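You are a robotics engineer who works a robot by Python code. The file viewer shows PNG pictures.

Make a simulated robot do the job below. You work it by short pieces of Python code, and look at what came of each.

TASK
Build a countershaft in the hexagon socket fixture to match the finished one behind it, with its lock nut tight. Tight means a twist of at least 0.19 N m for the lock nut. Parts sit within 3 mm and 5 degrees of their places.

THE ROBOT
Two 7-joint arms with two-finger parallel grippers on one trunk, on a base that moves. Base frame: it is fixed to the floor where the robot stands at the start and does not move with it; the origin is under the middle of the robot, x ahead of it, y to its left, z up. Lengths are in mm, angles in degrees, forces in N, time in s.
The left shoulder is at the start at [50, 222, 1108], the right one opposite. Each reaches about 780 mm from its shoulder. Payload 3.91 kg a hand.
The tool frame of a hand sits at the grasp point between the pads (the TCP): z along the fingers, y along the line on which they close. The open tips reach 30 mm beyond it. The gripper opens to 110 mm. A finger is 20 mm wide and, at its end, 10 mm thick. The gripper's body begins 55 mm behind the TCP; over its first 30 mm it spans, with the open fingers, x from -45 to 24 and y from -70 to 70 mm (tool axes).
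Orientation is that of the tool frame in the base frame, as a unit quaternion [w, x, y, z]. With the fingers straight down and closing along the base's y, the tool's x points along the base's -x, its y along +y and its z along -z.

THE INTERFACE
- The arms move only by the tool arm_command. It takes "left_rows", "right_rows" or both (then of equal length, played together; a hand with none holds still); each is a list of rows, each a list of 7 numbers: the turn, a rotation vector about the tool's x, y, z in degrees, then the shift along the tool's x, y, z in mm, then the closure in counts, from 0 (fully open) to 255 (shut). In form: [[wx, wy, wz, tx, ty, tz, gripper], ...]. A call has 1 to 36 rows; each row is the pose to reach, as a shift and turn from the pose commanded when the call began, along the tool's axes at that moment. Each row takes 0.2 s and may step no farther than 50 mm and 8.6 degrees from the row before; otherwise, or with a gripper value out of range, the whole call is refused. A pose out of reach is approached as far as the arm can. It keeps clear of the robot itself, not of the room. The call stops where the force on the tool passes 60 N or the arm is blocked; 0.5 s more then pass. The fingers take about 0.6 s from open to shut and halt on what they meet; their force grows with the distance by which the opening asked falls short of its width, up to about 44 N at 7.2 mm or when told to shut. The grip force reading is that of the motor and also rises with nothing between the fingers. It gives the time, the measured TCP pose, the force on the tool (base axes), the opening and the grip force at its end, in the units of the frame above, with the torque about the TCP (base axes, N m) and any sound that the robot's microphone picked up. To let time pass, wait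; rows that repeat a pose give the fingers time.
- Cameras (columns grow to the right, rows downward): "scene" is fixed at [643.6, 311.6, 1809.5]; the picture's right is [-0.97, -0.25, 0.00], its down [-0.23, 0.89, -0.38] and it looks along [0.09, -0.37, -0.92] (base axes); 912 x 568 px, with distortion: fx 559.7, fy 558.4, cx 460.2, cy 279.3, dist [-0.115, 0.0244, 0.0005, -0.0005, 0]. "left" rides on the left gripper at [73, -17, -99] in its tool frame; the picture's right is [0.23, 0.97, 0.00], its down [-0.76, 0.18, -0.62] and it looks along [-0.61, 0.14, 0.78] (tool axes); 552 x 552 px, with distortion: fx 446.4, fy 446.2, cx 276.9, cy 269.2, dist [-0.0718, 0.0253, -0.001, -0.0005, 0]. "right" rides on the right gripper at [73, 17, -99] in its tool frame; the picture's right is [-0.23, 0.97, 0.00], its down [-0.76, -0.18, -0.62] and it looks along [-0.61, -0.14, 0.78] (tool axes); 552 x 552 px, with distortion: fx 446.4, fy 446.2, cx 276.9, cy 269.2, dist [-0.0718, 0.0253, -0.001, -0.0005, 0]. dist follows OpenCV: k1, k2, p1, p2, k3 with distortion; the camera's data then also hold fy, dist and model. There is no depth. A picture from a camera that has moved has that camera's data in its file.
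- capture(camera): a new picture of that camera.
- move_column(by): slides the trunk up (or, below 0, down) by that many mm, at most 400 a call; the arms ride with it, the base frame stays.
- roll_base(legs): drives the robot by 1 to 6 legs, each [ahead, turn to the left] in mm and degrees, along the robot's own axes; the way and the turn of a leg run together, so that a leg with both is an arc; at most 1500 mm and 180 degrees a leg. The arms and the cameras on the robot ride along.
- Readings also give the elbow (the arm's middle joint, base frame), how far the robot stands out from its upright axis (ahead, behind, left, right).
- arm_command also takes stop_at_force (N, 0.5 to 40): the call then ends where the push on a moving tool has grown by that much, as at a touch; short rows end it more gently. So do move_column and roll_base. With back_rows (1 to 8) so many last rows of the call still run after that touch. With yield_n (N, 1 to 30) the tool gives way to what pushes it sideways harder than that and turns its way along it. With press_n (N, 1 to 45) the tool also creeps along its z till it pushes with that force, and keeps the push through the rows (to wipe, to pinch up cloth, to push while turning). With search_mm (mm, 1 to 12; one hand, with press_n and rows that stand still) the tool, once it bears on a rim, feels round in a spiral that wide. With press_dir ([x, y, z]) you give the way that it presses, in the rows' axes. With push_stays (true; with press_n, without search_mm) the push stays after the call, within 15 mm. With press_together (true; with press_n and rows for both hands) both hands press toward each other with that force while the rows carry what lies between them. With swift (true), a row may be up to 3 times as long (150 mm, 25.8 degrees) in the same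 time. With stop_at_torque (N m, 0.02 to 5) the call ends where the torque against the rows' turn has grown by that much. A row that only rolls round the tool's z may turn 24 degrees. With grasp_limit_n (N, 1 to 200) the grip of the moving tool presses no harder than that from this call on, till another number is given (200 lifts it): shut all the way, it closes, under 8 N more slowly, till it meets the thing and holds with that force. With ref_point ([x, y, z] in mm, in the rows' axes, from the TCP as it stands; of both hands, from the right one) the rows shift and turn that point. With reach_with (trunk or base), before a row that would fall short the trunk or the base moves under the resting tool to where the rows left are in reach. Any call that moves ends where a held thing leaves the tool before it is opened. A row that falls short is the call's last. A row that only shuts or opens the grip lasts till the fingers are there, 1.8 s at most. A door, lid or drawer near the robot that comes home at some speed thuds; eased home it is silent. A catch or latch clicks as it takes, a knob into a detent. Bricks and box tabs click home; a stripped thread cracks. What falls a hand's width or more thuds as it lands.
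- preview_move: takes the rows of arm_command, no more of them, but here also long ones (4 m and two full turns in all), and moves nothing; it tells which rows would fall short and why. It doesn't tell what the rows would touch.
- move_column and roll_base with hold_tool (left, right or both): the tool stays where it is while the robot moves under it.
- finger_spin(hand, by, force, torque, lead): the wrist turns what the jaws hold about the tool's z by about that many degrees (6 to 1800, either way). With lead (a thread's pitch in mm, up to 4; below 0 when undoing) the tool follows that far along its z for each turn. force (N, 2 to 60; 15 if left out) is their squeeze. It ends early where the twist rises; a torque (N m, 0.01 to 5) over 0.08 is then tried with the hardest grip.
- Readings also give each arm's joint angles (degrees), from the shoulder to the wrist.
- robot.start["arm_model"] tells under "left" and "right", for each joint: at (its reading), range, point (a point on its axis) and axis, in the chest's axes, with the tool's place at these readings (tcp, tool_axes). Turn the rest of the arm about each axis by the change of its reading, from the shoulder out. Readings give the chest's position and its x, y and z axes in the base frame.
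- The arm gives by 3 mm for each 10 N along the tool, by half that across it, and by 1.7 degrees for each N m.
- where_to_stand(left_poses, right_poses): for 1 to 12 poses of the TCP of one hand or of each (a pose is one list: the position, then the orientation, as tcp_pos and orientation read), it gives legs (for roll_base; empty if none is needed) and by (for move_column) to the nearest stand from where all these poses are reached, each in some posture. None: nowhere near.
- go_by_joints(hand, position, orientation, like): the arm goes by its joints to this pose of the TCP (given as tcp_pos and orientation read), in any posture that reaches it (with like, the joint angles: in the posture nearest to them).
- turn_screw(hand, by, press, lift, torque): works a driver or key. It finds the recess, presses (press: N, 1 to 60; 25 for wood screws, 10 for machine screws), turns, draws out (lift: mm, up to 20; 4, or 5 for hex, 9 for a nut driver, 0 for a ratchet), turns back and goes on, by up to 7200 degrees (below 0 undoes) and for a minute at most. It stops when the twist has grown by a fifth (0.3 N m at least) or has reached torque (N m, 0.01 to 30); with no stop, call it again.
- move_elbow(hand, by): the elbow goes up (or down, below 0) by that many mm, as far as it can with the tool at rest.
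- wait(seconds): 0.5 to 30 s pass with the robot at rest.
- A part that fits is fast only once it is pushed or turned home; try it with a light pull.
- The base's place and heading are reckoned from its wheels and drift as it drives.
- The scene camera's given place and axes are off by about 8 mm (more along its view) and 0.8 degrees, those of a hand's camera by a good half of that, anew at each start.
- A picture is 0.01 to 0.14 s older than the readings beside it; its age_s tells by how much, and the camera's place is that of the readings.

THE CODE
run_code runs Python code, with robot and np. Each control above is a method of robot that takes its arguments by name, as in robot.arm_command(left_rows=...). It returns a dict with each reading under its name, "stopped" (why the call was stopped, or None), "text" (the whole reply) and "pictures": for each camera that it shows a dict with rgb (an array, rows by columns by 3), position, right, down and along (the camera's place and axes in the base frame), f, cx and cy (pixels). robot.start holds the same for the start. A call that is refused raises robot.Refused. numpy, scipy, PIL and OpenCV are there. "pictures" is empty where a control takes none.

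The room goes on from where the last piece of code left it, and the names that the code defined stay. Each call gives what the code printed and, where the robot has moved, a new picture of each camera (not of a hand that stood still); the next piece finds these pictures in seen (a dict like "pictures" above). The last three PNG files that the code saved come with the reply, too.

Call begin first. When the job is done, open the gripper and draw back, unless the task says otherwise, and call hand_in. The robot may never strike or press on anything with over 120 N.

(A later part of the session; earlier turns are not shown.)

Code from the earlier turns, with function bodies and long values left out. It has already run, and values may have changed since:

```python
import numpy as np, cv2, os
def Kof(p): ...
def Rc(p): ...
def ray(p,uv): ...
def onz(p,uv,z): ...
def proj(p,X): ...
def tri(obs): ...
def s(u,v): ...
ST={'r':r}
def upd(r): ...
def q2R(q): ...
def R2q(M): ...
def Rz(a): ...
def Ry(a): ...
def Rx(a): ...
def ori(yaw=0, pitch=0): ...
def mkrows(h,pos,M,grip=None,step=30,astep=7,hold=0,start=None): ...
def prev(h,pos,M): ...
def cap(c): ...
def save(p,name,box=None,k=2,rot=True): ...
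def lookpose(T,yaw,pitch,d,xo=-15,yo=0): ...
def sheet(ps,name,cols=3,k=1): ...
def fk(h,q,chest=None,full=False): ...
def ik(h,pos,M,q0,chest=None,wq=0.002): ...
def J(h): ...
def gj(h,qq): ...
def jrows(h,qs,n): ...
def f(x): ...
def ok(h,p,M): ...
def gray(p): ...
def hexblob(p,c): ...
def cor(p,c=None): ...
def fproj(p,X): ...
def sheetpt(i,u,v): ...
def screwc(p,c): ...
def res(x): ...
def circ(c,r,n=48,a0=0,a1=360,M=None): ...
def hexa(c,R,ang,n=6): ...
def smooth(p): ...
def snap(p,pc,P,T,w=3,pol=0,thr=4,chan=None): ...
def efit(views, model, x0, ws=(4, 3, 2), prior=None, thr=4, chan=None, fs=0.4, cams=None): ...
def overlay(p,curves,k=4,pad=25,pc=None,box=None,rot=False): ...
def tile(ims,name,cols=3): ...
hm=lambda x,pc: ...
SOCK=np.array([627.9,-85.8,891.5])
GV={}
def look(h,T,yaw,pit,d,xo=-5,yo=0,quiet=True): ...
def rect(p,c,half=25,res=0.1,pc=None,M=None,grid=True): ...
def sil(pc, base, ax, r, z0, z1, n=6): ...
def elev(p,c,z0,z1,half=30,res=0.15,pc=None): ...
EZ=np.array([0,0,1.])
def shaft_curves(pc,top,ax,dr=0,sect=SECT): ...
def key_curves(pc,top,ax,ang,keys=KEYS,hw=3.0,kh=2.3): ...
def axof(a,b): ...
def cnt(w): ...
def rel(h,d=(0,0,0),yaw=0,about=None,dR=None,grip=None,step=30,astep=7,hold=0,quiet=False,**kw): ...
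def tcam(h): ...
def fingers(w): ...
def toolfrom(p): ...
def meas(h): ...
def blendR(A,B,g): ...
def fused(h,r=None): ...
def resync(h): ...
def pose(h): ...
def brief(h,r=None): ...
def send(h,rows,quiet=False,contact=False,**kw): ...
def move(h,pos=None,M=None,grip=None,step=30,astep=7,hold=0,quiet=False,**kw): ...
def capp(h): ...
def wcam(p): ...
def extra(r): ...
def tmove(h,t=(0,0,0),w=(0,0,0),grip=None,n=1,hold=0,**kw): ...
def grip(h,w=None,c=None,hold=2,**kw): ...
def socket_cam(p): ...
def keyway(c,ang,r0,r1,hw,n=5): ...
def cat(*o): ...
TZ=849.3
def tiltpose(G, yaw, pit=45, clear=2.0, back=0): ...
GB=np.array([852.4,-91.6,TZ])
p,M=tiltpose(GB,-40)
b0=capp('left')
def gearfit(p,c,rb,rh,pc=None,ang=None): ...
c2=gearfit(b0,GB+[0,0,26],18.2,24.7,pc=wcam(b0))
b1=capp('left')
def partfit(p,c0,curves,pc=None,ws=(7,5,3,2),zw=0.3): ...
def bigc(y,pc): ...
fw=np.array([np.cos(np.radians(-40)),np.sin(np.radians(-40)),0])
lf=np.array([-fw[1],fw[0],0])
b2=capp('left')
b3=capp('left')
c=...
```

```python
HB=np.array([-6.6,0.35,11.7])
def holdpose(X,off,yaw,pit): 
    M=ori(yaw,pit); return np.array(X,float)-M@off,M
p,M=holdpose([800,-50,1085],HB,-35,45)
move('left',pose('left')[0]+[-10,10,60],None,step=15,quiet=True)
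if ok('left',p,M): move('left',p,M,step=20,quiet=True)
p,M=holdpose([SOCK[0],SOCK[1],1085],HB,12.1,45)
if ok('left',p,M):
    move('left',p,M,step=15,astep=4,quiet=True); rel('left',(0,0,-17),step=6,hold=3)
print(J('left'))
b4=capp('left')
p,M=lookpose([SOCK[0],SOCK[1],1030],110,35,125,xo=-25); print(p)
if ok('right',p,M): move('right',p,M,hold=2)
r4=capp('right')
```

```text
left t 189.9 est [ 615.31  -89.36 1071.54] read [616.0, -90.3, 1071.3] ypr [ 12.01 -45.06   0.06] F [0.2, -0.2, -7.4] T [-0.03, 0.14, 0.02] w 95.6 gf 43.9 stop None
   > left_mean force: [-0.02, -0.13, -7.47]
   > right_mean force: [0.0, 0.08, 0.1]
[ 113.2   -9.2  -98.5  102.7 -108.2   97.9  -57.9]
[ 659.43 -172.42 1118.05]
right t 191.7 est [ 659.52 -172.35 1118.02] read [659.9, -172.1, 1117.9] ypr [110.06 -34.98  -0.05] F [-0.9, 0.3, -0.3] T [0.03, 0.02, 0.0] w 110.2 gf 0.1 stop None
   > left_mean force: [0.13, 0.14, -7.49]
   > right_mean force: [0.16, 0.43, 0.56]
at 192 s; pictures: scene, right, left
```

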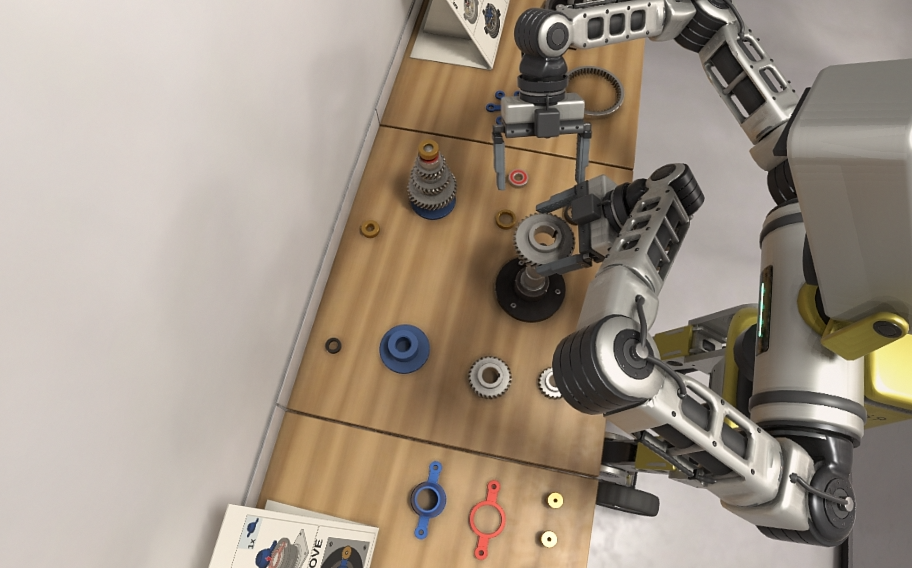

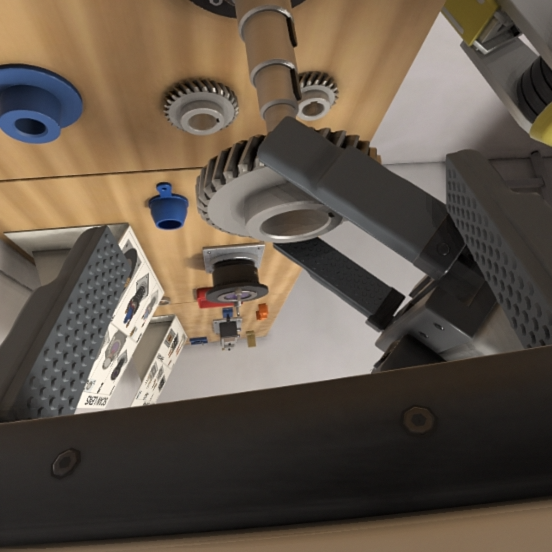

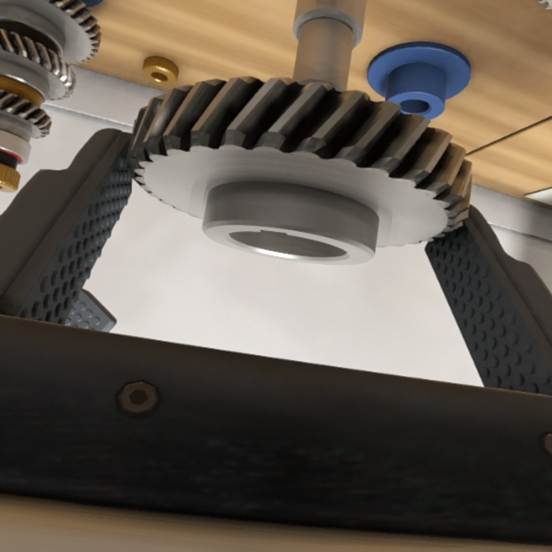

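```python
rel('right',(25,-35,0),quiet=True)
rel('left',(0,0,-56),step=5,hold=2,stop_at_force=4)
p,M=lookpose([SOCK[0],SOCK[1],990],122,35,135,xo=-22); print(p)
if ok('right',p,M): move('right',p,M,hold=2)
b5=capp('left'); r5=capp('right')
tile([elev(b5,SOCK,900,1040,half=35,res=0.12),elev(r5,SOCK,900,1040,half=35,res=0.12)],'a.png')
```

```text
left t 196.0 est [ 615.25  -89.35 1015.46] read [615.0, -89.3, 1015.1] ypr [ 11.96 -45.06   0.07] F [0.1, 0.2, -7.1] T [-0.02, 0.13, -0.02] w 95.6 gf 44.0 stop None
   > left_mean force: [0.3, -0.2, -8.31]
   > right_mean force: [-0.15, -0.05, 0.41]
[ 678.48 -166.75 1087.97]
right t 197.1 est [ 678.81 -166.92 1088.17] read [680.1, -167.6, 1089.0] ypr [121.96 -34.95   0.  ] F [0.0, 0.2, 0.5] T [-0.02, 0.01, 0.02] w 110.2 gf 0.0 stop None
   > left_mean force: [0.02, 0.13, -7.16]
   > right_mean force: [-0.07, 0.47, -0.12]
at 197 s; pictures: scene, right, left, a.png
```

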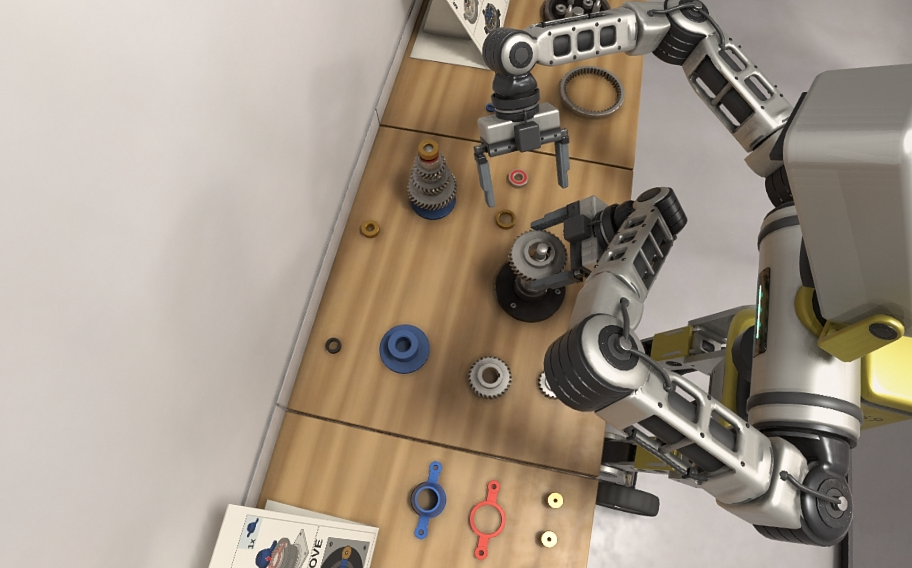

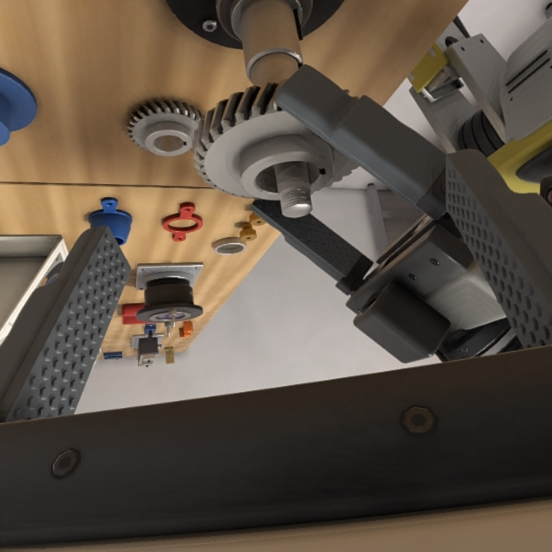

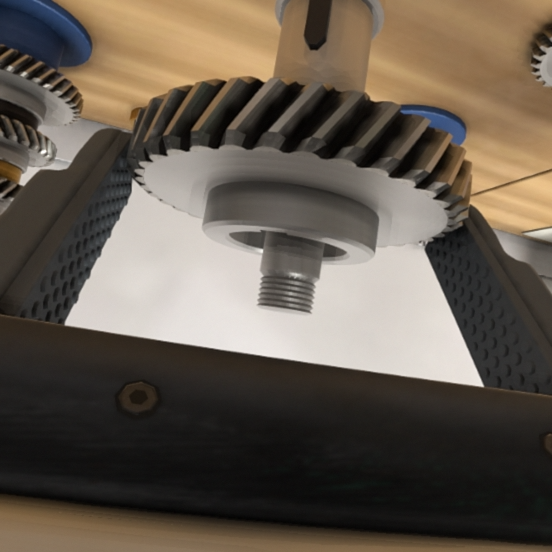

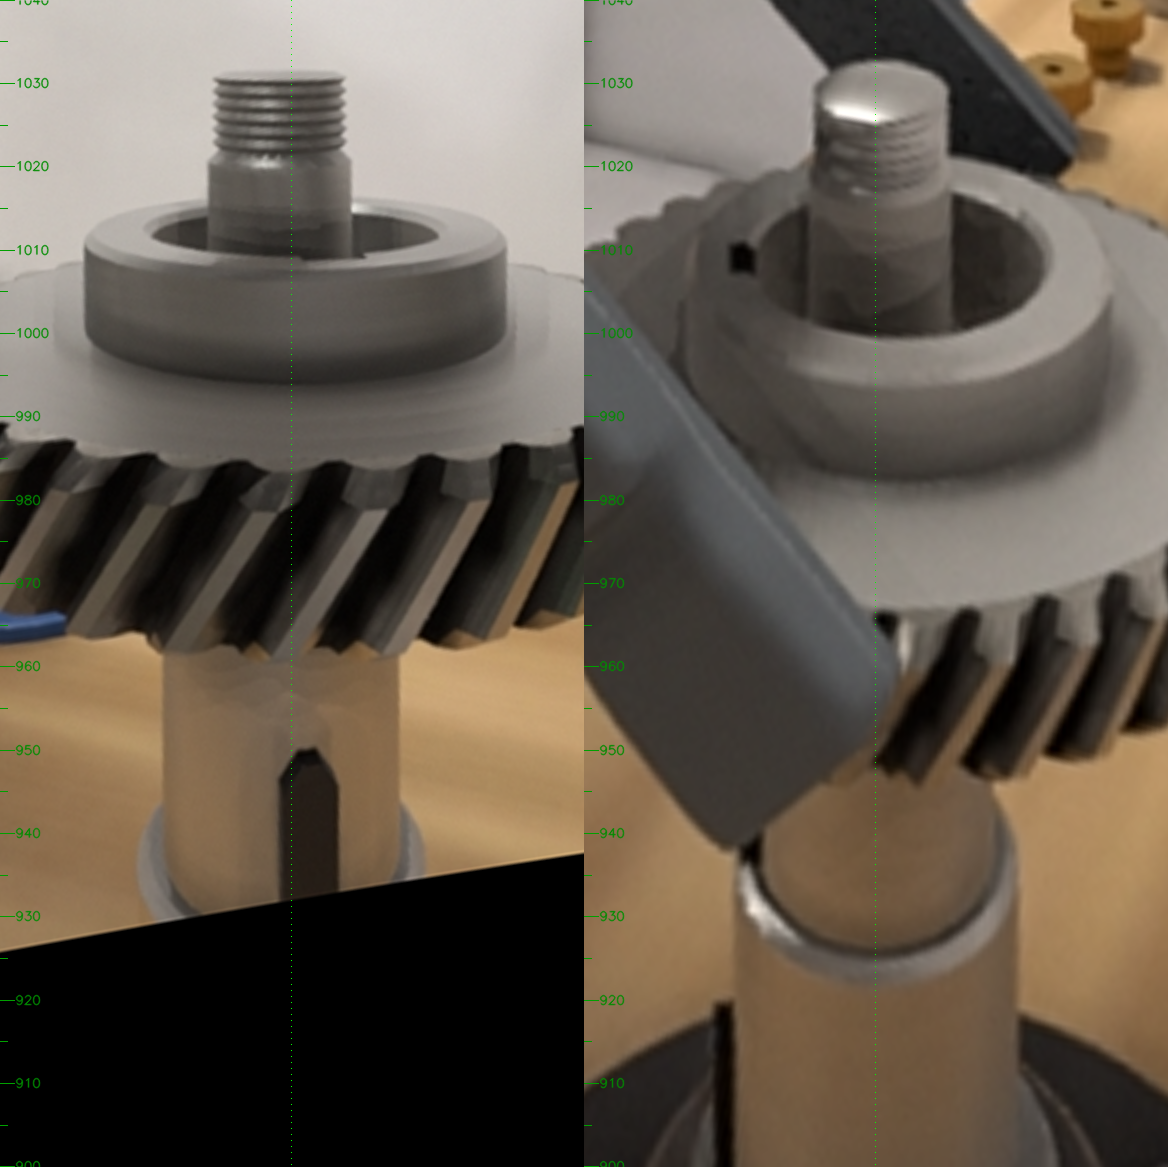

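```python
def lat(p,c,r,z0,z1,pc=None,ws=(8,5,3,2),n=6,thr=3):
    pc=cor(p) if pc is None else pc
    c=np.r_[c[:2],0]; v=c-pc['position']; rt=np.array([v[1],-v[0],0]); rt/=np.linalg.norm(rt)
    y=efit([p],lambda y,pc: sil(pc,c+y[0]*rt,EZ,y[1],z0,z1,n),[0,r],ws=ws,cams=[pc],thr=thr); return y,rt[:2]
def axis_at(h): p,M=pose(h); return p+M@HB
rel('left',(-3.4,0.75,0),yaw=-0.7,about=axis_at('left'),hold=1,quiet=True)
rel('left',(0,0,-40),step=4,hold=3,stop_at_force=4)
b6=capp('left'); r6=capp('right')
tile([elev(b6,SOCK,890,1030,half=35,res=0.12),elev(r6,SOCK,890,1030,half=35,res=0.12)],'a.png')
```

```text
left t 200.6 est [611.84 -88.45 975.22] read [612.1, -87.3, 974.9] ypr [ 11.32 -45.     0.04] F [1.4, -0.2, -8.0] T [-0.01, 0.12, 0.0] w 95.6 gf 43.9 stop None
   > left_mean force: [0.17, -0.3, -7.64]
   > right_mean force: [0.24, -0.21, 0.08]
at 201 s; pictures: scene, left, a.png
```

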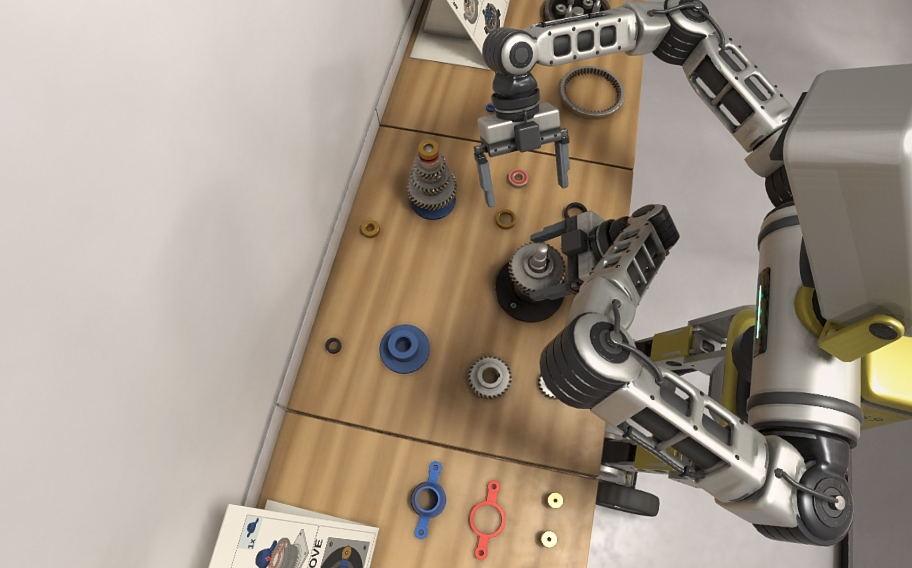

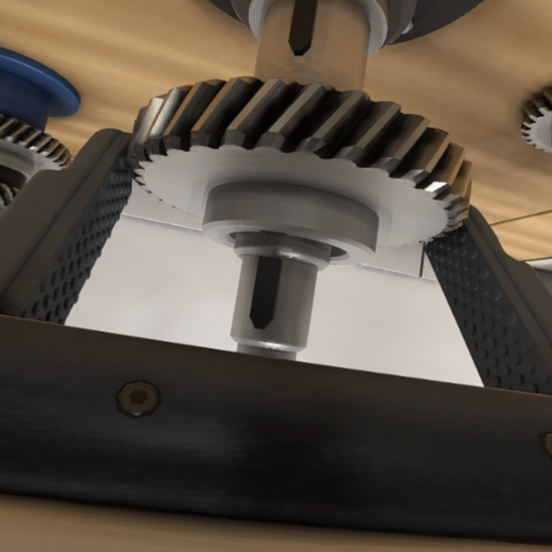

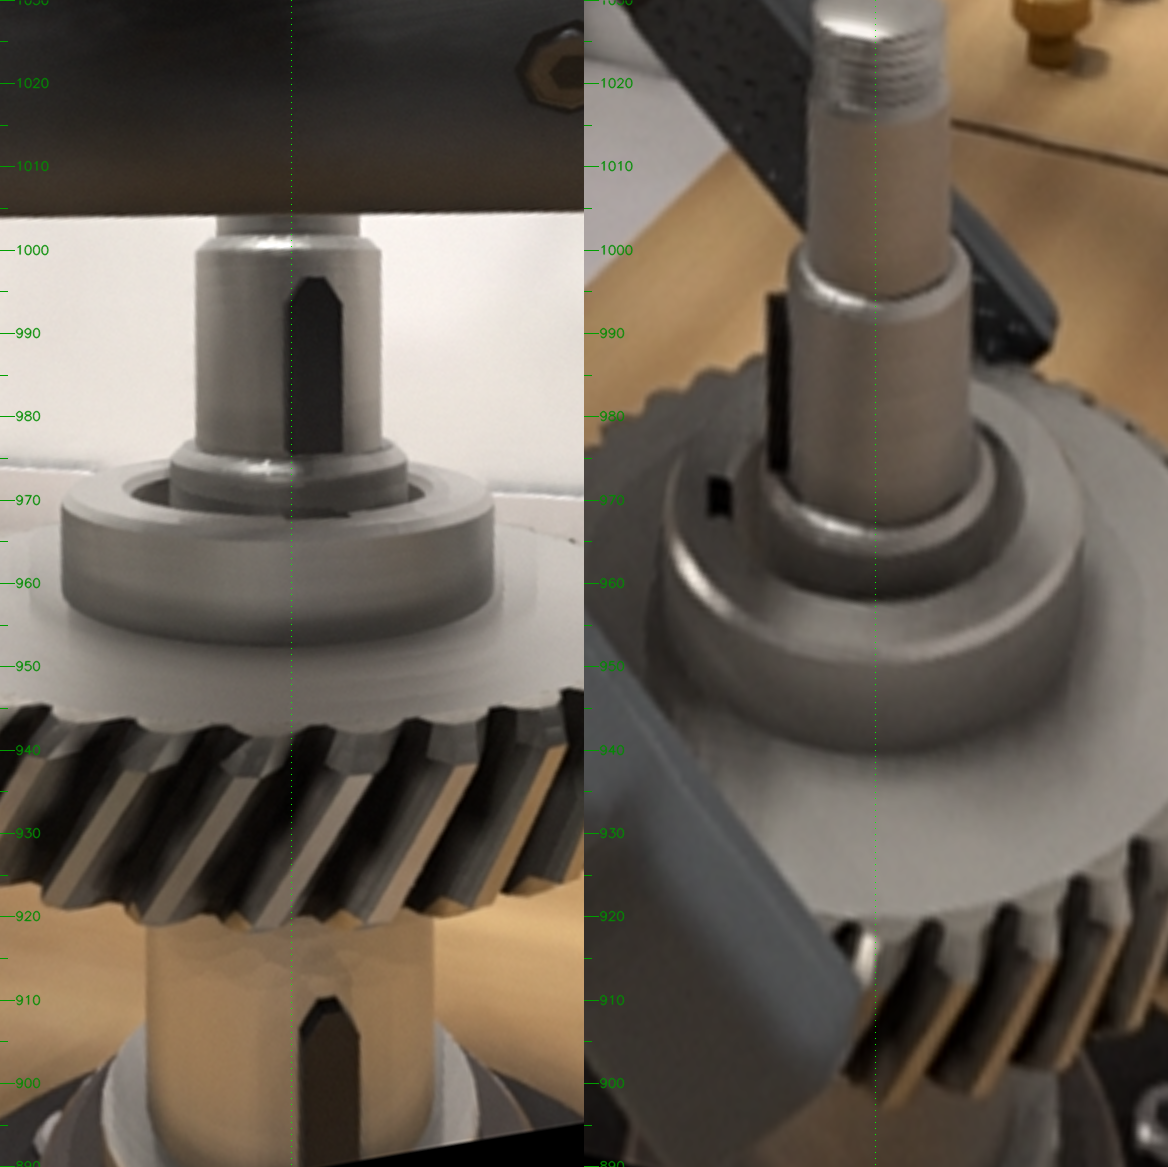

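```python
def offs(views,cpart,cshaft,verbose=True,c=None):
    # cpart,cshaft: (r,z0,z1); returns part minus shaft in x,y
    A=[];b=[]; c=SOCK if c is None else c
    for p in views:
        y1,rt=lat(p,c,*cpart); m1=efit.med; y2,_=lat(p,c,*cshaft); A.append(rt); b.append(y1[0]-y2[0])
        if verbose: print('  ',p['hand'],'part',y1,round(m1,2),'shaft',y2,round(efit.med,2))
    return np.linalg.lstsq(np.array(A),np.array(b),rcond=None)[0]
print(offs([b6,r6],(25,962.5,969),(11,980,996)))
rel('left',(1.1,-0.9,-3),hold=3,stop_at_force=4)
b7=capp('left'); r7=capp('right')
d=offs([b7,r7],(25,959.5,966),(11,980,996)); print(d)
```

```text
left part [-1.69 25.45] 0.03 shaft [-0.45 11.1 ] 0.06
   right part [ 0.11 23.66] 0.84 shaft [-0.82 12.18] 0.11
[0.31 1.42]
left t 201.6 est [613.17 -88.88 972.16] read [614.1, -87.0, 971.9] ypr [ 11.34 -44.97   0.03] F [0.3, -0.1, -7.1] T [-0.01, 0.13, -0.03] w 95.6 gf 44.2 stop None
   > left_mean force: [-0.1, 0.2, -7.09]
   > right_mean force: [0.07, -0.42, 0.14]
   left part [-0.63 25.16] 0.1 shaft [-1.37 11.03] 0.05
   right part [ 0.69 24.14] 0.77 shaft [-0.82 12.19] 0.11
[ 1.78 -0.15]
at 202 s; pictures: scene
```

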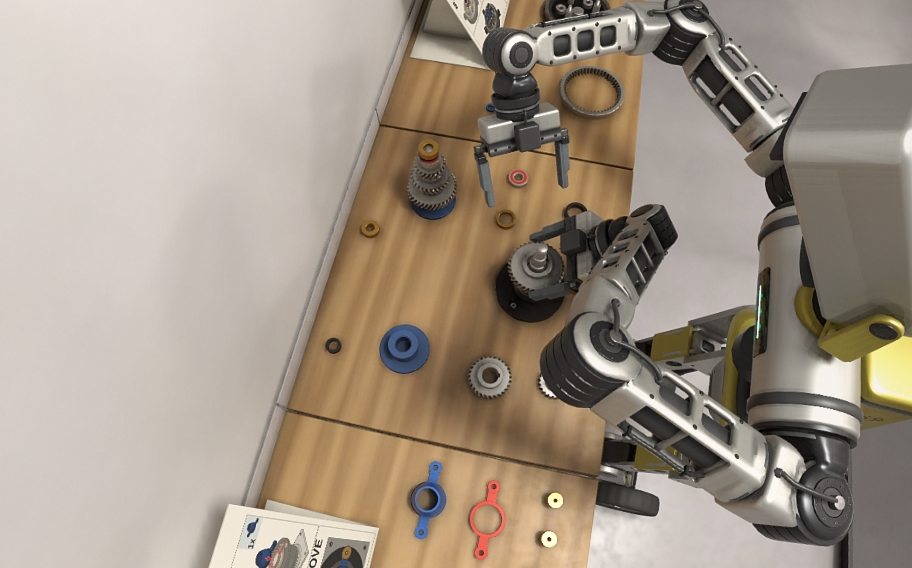

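```python
rel('left',(-0.15,0.35,-15),step=1.5,hold=3,stop_at_force=6,contact=True)
b8=capp('left'); r8=capp('right')
tile([elev(b8,SOCK,890,1000,half=35,res=0.12),elev(r8,SOCK,890,1000,half=35,res=0.12)],'a.png')
```

```text
left t 204.6 est [613.02 -88.53 957.16] read [613.0, -88.8, 957.3] ypr [ 11.34 -44.97   0.03] F [-1.6, 0.8, -7.8] T [-0.06, 0.14, 0.05] w 95.6 gf 44.3 stop None
   > left_mean force: [-0.47, 0.32, -7.1]
   > right_mean force: [0.2, 0.05, 0.05]
at 205 s; pictures: scene, left, a.png
```

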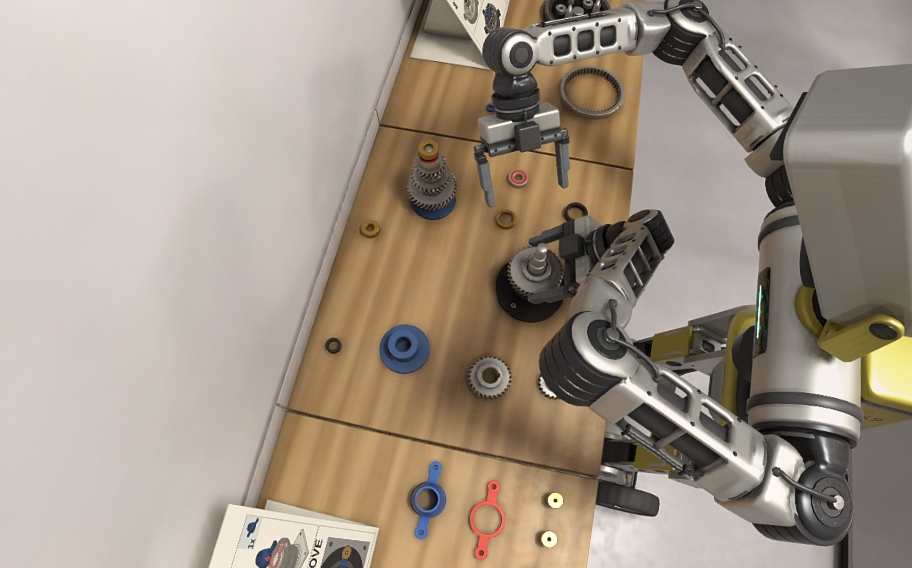

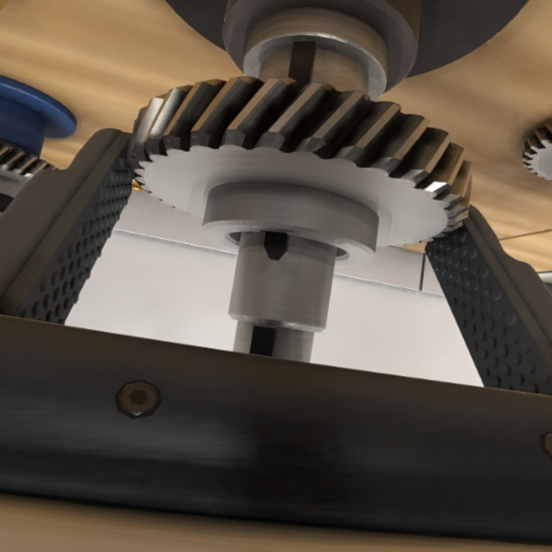

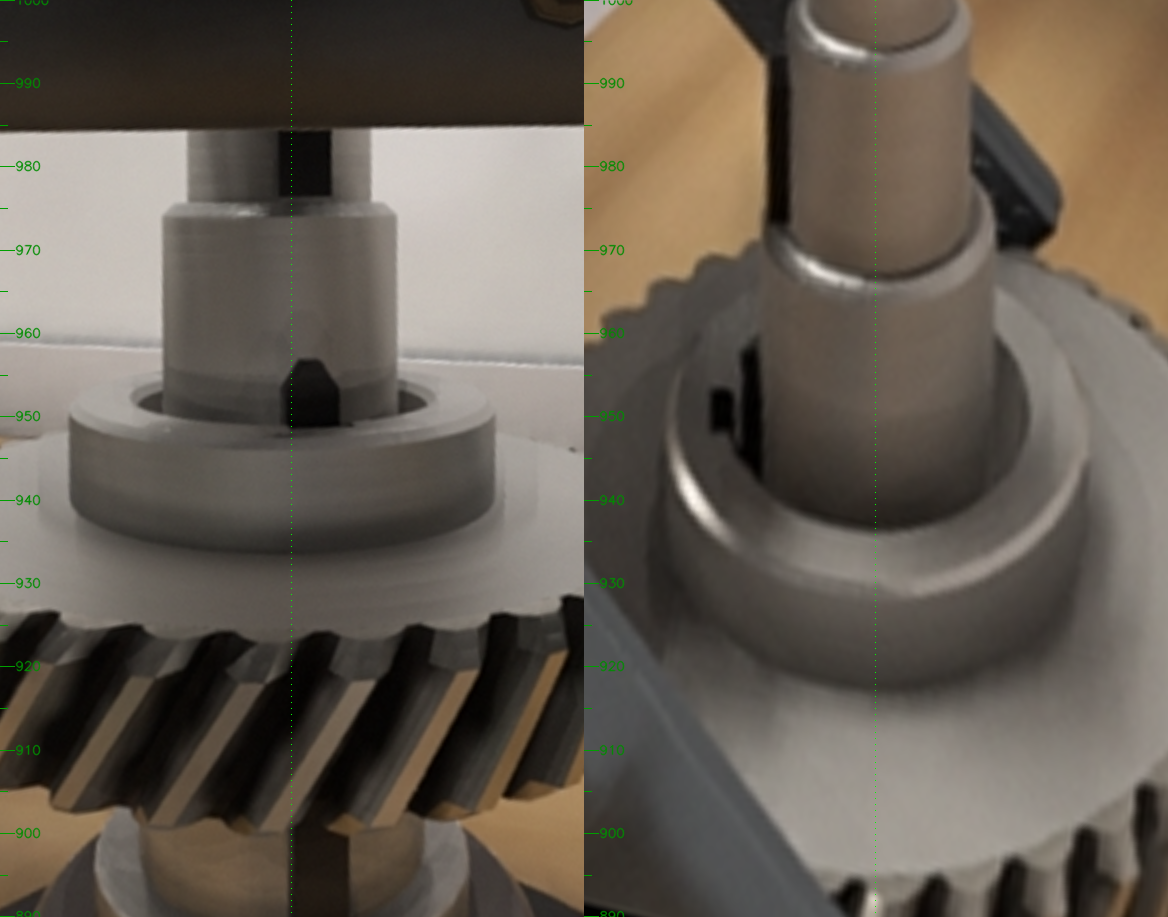

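```python
rel('left',(-0.1,0.1,-16),step=1.5,hold=2,stop_at_force=8,contact=True)
if not ST['r']['stopped']: rel('left',(0,0,-17),step=1.5,hold=1,stop_at_force=10,contact=True)
b9=capp('left'); r9=capp('right')
tile([elev(b9,SOCK,870,1000,half=35,res=0.12),elev(r9,SOCK,870,1000,half=35,res=0.12)],'a.png')
```

```text
left t 207.4 est [612.92 -88.43 941.16] read [613.2, -89.5, 940.2] ypr [ 11.34 -44.97   0.03] F [0.8, 0.3, -8.4] T [-0.03, 0.07, -0.05] w 95.6 gf 43.7 stop None
   > left_mean force: [0.78, 0.2, -6.9]
   > right_mean force: [-0.32, 0.01, -0.28]
left t 210.4 est [612.2 -88.8 929.7] read [612.2, -88.8, 929.7] ypr [ 11.29 -45.04   0.04] F [-1.6, -0.1, -7.0] T [-0.04, 0.07, -0.01] w 95.6 gf 43.7 stop stopped in row 12 (left hand): the force on the tool changed by as much as was asked; the commanded pose now lies on the row's line, as far along as the tool got
   > stopped in row 12 (left hand): the force on the tool changed by as much as was asked; the commanded pose now lies on the row's line, as far along as the tool got
at 210 s; pictures: scene, left, a.png
```

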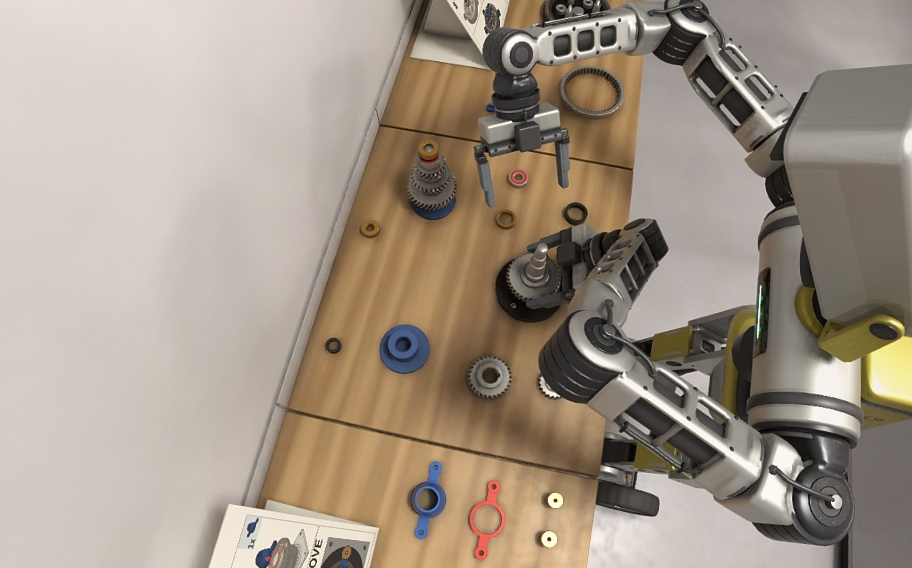

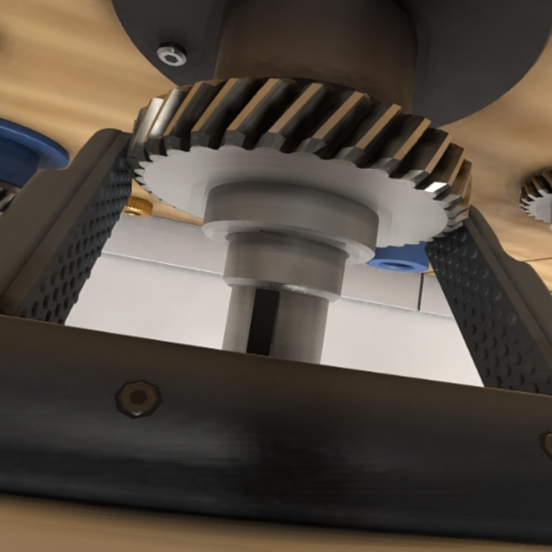

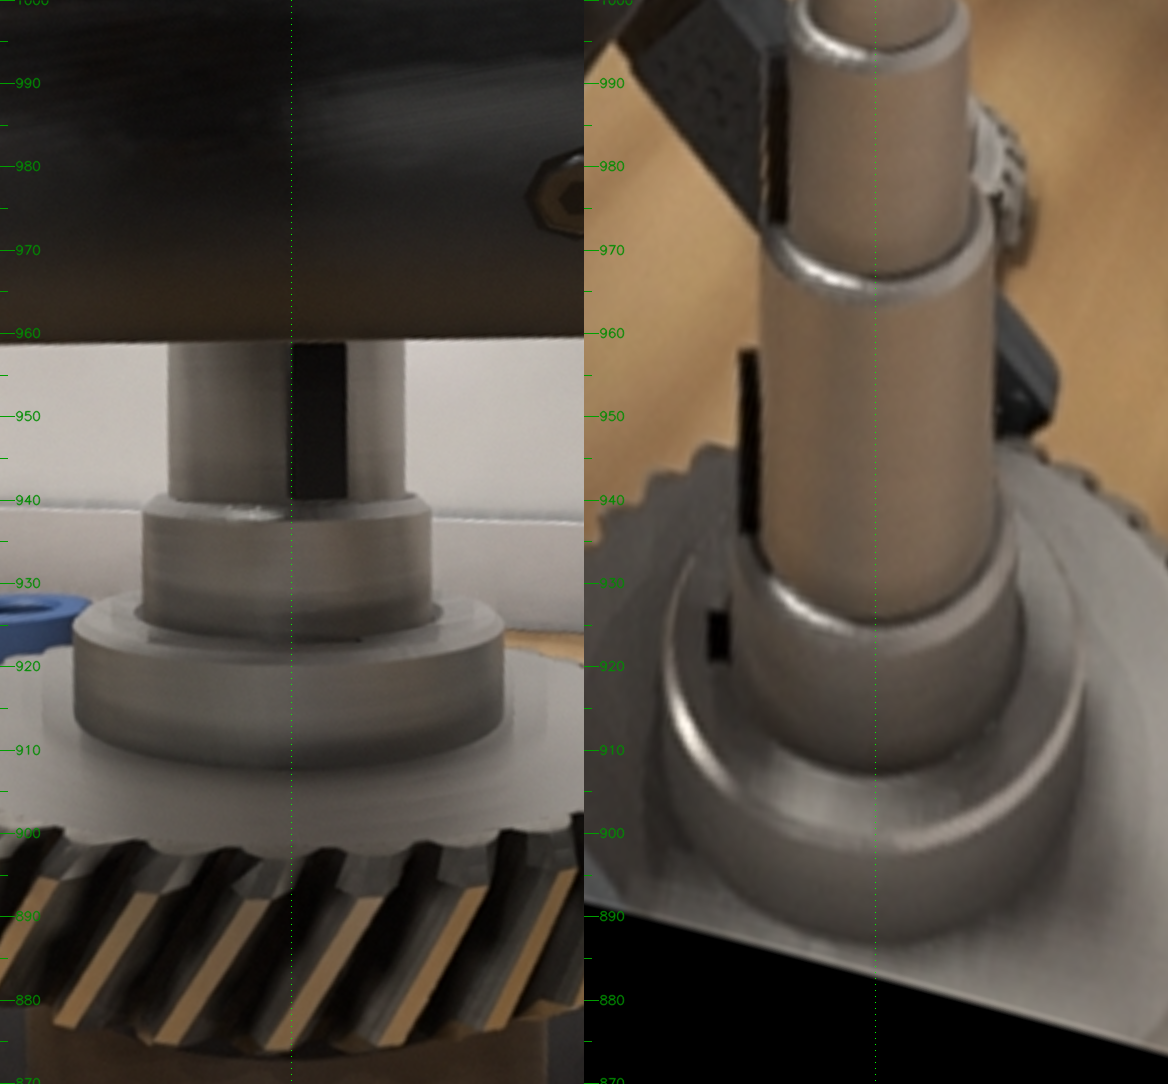

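```python
grip('left',c=0,hold=3)
tmove('left',(0,0,-60),n=5,quiet=True)
move('left',[580,-20,1060],ori(-10,30),quiet=True)
move('left',[620,130,1080],ori(-20,10))
move('right',[640,-230,1060],ori(80,10),quiet=True)
GV['black']=[look('right',[575,-263,860],y,pt,d) for y,pt,d in [(80,0,80),(20,-5,80)]]
GV['brass']=[look('right',[704,-217,860],y,pt,d) for y,pt,d in [(20,0,80),(80,0,80)]]
GV['bear']=[look('right',[700,-313,860],y,pt,d) for y,pt,d in [(80,0,80),(20,0,80)]]
sheet([v for k in ('black','brass','bear') for v in GV[k] if v],'a.png')
```

```text
left t 211.5 est [612.25 -88.8  929.7 ] read [612.3, -88.8, 929.7] ypr [ 11.29 -45.04   0.04] F [-0.7, -0.5, -0.8] T [-0.02, 0.0, 0.0] w 109.6 gf 0.1 stop None
   > left_mean force: [-0.11, 0.06, -0.96]
   > right_mean force: [0.06, 0.01, -0.02]
left t 215.9 est [ 619.72  130.   1080.12] read [618.6, 130.0, 1080.6] ypr [-19.99  -9.97  -0.07] F [-0.2, 0.3, 1.5] T [-0.02, -0.01, 0.0] w 109.6 gf 0.1 stop None
at 229 s; pictures: scene, right, left, a.png
```

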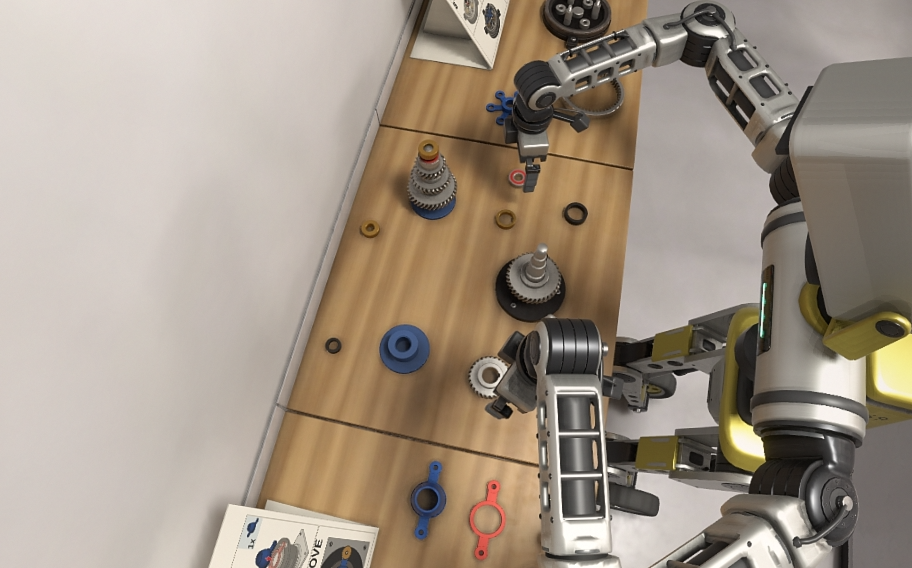

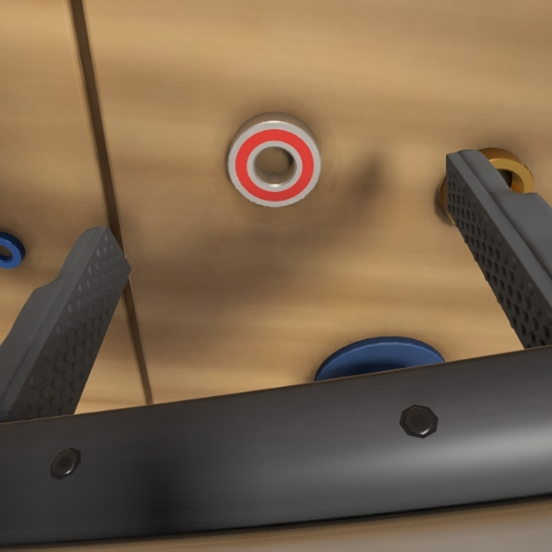

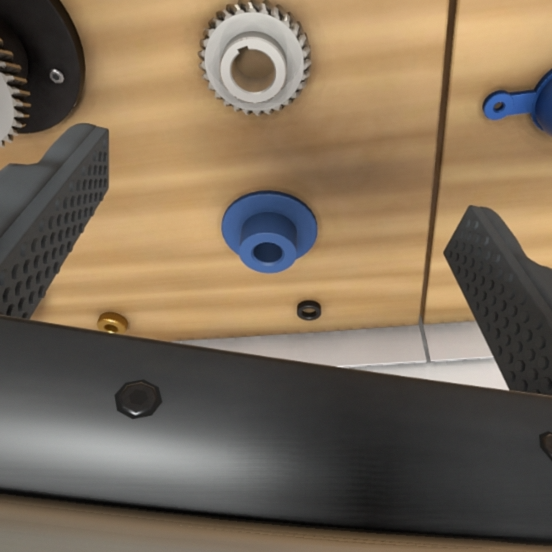

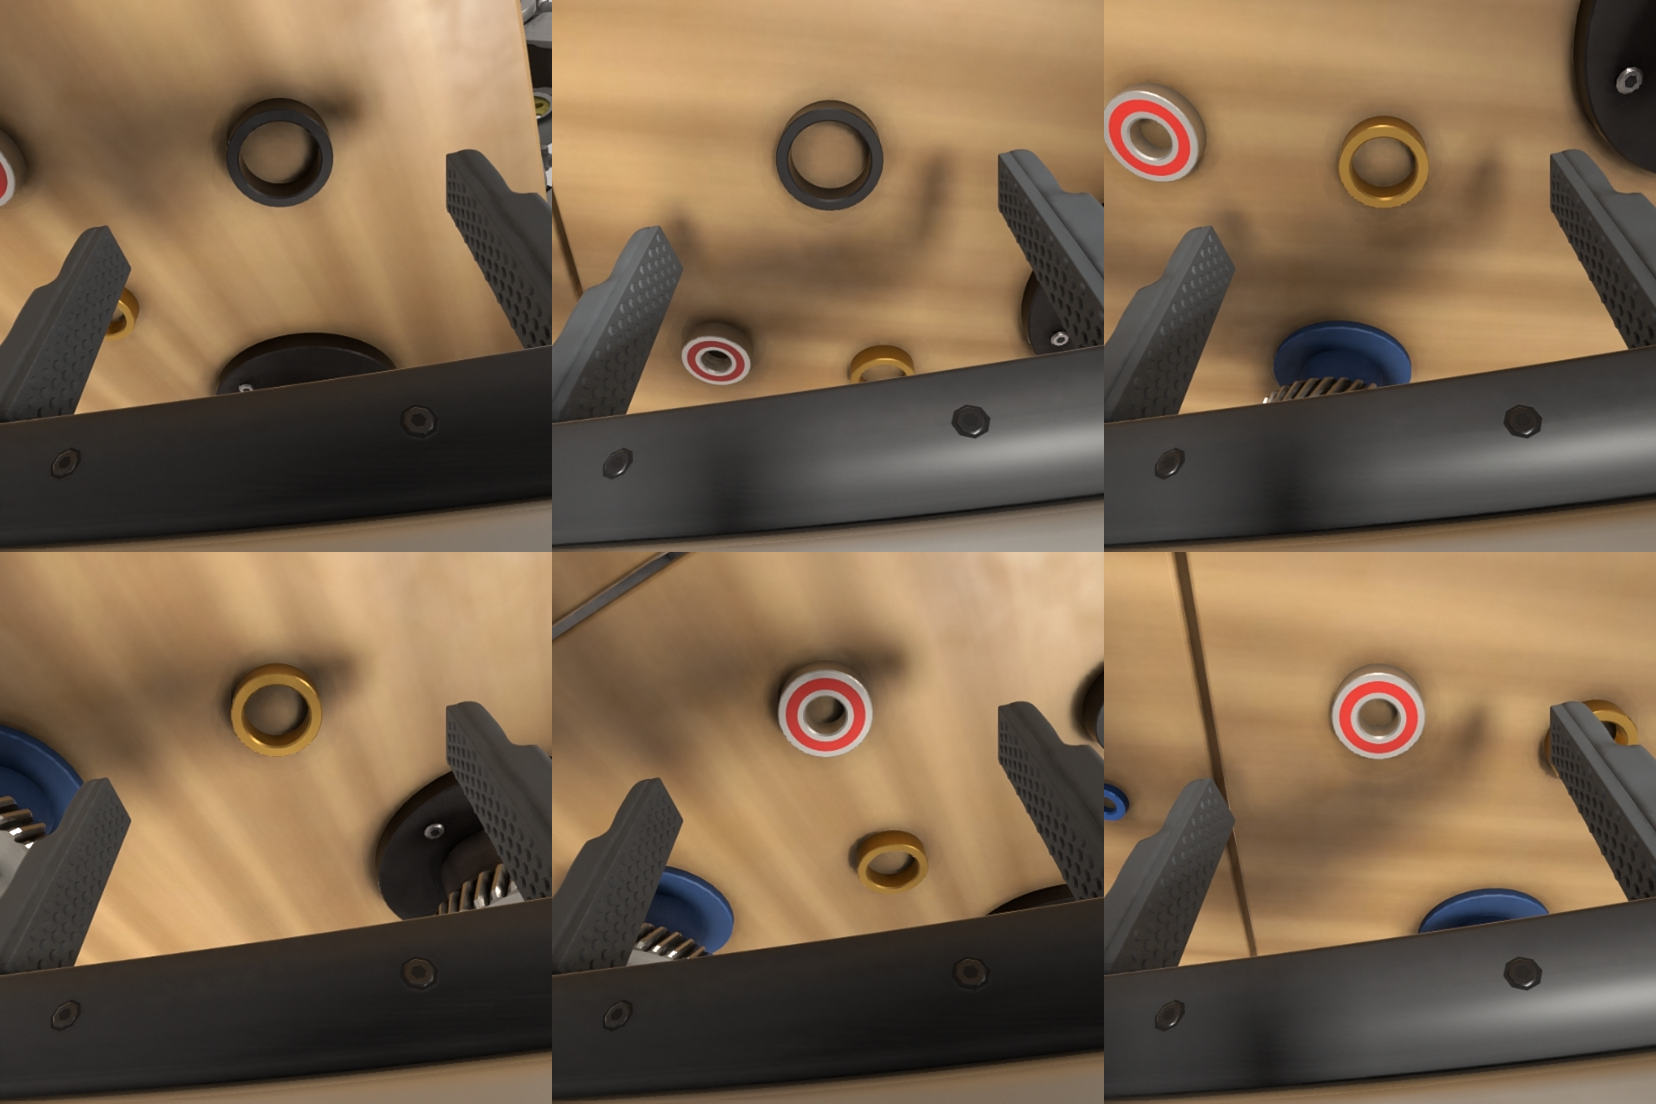

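```python
RING={}; ims=[]
for n,H,ro,ri,uvs in (('black',14,22.5,17.5,[(280,158),(278,158)]),('brass',12,19.3,14.5,[(279,166),(276,163)]),('bear',12,17,11.7,[(273,162),(274,165)])):
    cs=[]
    for p,uv in zip(GV[n],uvs):
        c0=onz(cor(p),uv,TZ+H)
        y=efit([p],lambda y,pc: cat(circ([y[0],y[1],TZ+H],y[2]),circ([y[0],y[1],TZ+H],y[3])),[*c0[:2],ro,ri],ws=(4,3,2)); print(n,y,efit.med); cs.append(y[:2])
        ims.append(overlay(p,[circ([y[0],y[1],TZ+H],y[2])[0],circ([y[0],y[1],TZ+H],y[3])[0]],k=3,pad=20))
    RING[n]=np.r_[np.mean(cs,0),TZ]
tile(ims,'a.png'); print(RING)
for yaw in (60,80,100):
    for G in (RING['black'],[628,-86,1045],[628,-86,925]):
        p,M=tiltpose(G,yaw); q,e=ik('right',p,M,J('right')); print(yaw,p,q,round(e,1),fk('right',q,full=True)[2][3])
```

```text
black [ 574.42 -264.25   22.18   17.68] 0.3034984193319134
black [ 572.48 -262.55   22.42   17.13] 0.14759277752061725
brass [ 705.13 -214.74   19.28   15.07] 0.2244814412908017
brass [ 704.46 -214.99   19.38   15.07] 0.27130619692208724
bear [ 701.58 -314.76   16.7    11.83] 0.0827123947458179
bear [ 701.62 -314.48   16.81   11.95] 0.08718643667653743
{'black': array([ 573.45, -263.4 ,  849.3 ]), 'brass': array([ 704.79, -214.87,  849.3 ]), 'bear': array([ 701.6 , -314.62,  849.3 ])}
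60 [ 566.38 -275.65  879.58] [ 62.83  91.21 -98.18 121.72 114.81 -24.39 -59.78] 0.0 [ 288.06 -520.53 1163.04]
60 [ 620.93  -98.25 1075.28] [ 88.97  61.69 -80.14 131.22  86.94 -52.77  12.14] 0.0 [ 435.99 -475.5  1172.39]
60 [620.93 -98.25 955.28] [ 71.13  61.11 -87.44 129.12  64.96 -40.61  12.92] 0.0 [ 430.37 -473.74 1120.46]
80 [ 571.   -277.33  879.58] [ 57.82  85.12 -88.01 111.15 127.41 -44.05 -83.28] 0.0 [ 315.99 -517.45 1148.25]
80 [ 625.54  -99.93 1075.28] [ 81.45  59.02 -72.11 120.24 107.43 -58.99 -22.37] 0.0 [ 446.01 -468.21 1152.67]
80 [625.54 -99.93 955.28] [ 69.72  59.1  -82.82 118.34  97.1  -44.82 -30.5 ] 0.0 [ 437.65 -468.02 1115.25]
100 [ 575.91 -277.33  879.58] [ 54.33  76.66 -78.83 100.89 126.3  -64.03 -95.14] 0.0 [ 350.91 -507.73 1123.73]
100 [ 630.46  -99.93 1075.28] [ 74.96  51.01 -63.5  107.71 117.26 -74.7  -45.87] 0.0 [ 474.08 -442.99 1128.24]
100 [630.46 -99.93 955.28] [ 63.3   51.71 -71.59 105.92 110.09 -63.41 -57.21] 0.0 [ 458.38 -444.72 1087.86]
at 229 s; pictures: a.png
```

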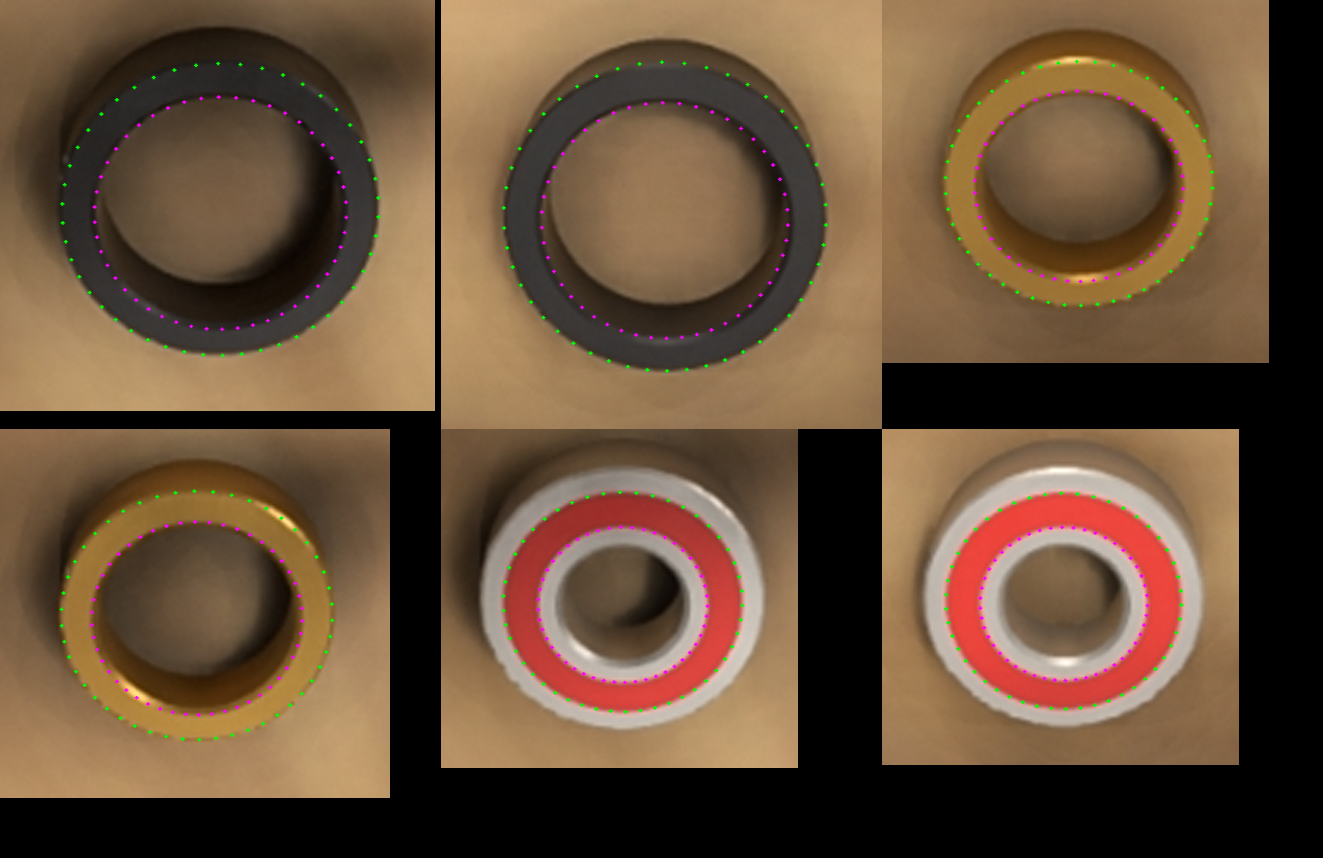

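```python
p,M=tiltpose(RING['black'],100)
if ok('right',[600,-290,975],ori(80,30)): move('right',[600,-290,975],ori(80,30),grip=cnt(66),quiet=True)
if ok('right',p+[0,0,40],M): move('right',p+[0,0,40],M,hold=2)
print(J('right'))
k0=capp('right')
def ringc(ro,ri,H): return lambda y,pc: cat(circ(y,ro-0.4,48),circ(y,ri,48),sil(pc,y,EZ,ro,-H+2,-2,6))
c=partfit(k0,RING['black']+[0,0,14],ringc(22.5,17.6,14),zw=3); print(c,efit.med)
tile([overlay(k0,[ringc(22.5,17.6,14)(c,wcam(k0))[0]],k=4,pc=wcam(k0))],'a.png')
```

```text
right t 233.4 est [ 575.93 -277.62  919.41] read [576.0, -278.8, 918.7] ypr [100.04 -45.    -0.06] F [0.3, -0.7, -0.2] T [0.02, 0.01, 0.03] w 65.7 gf 0.1 stop None
   > left_mean force: [-0.18, -0.13, -0.22]
   > right_mean force: [0.21, -0.05, 0.33]
[ 70.8  79.6 -91.3 104.5 129.4 -65.5 -92.4]
[ 573.99 -264.14  865.14] 0.8588285655259021
at 233 s; pictures: scene, right, a.png
```

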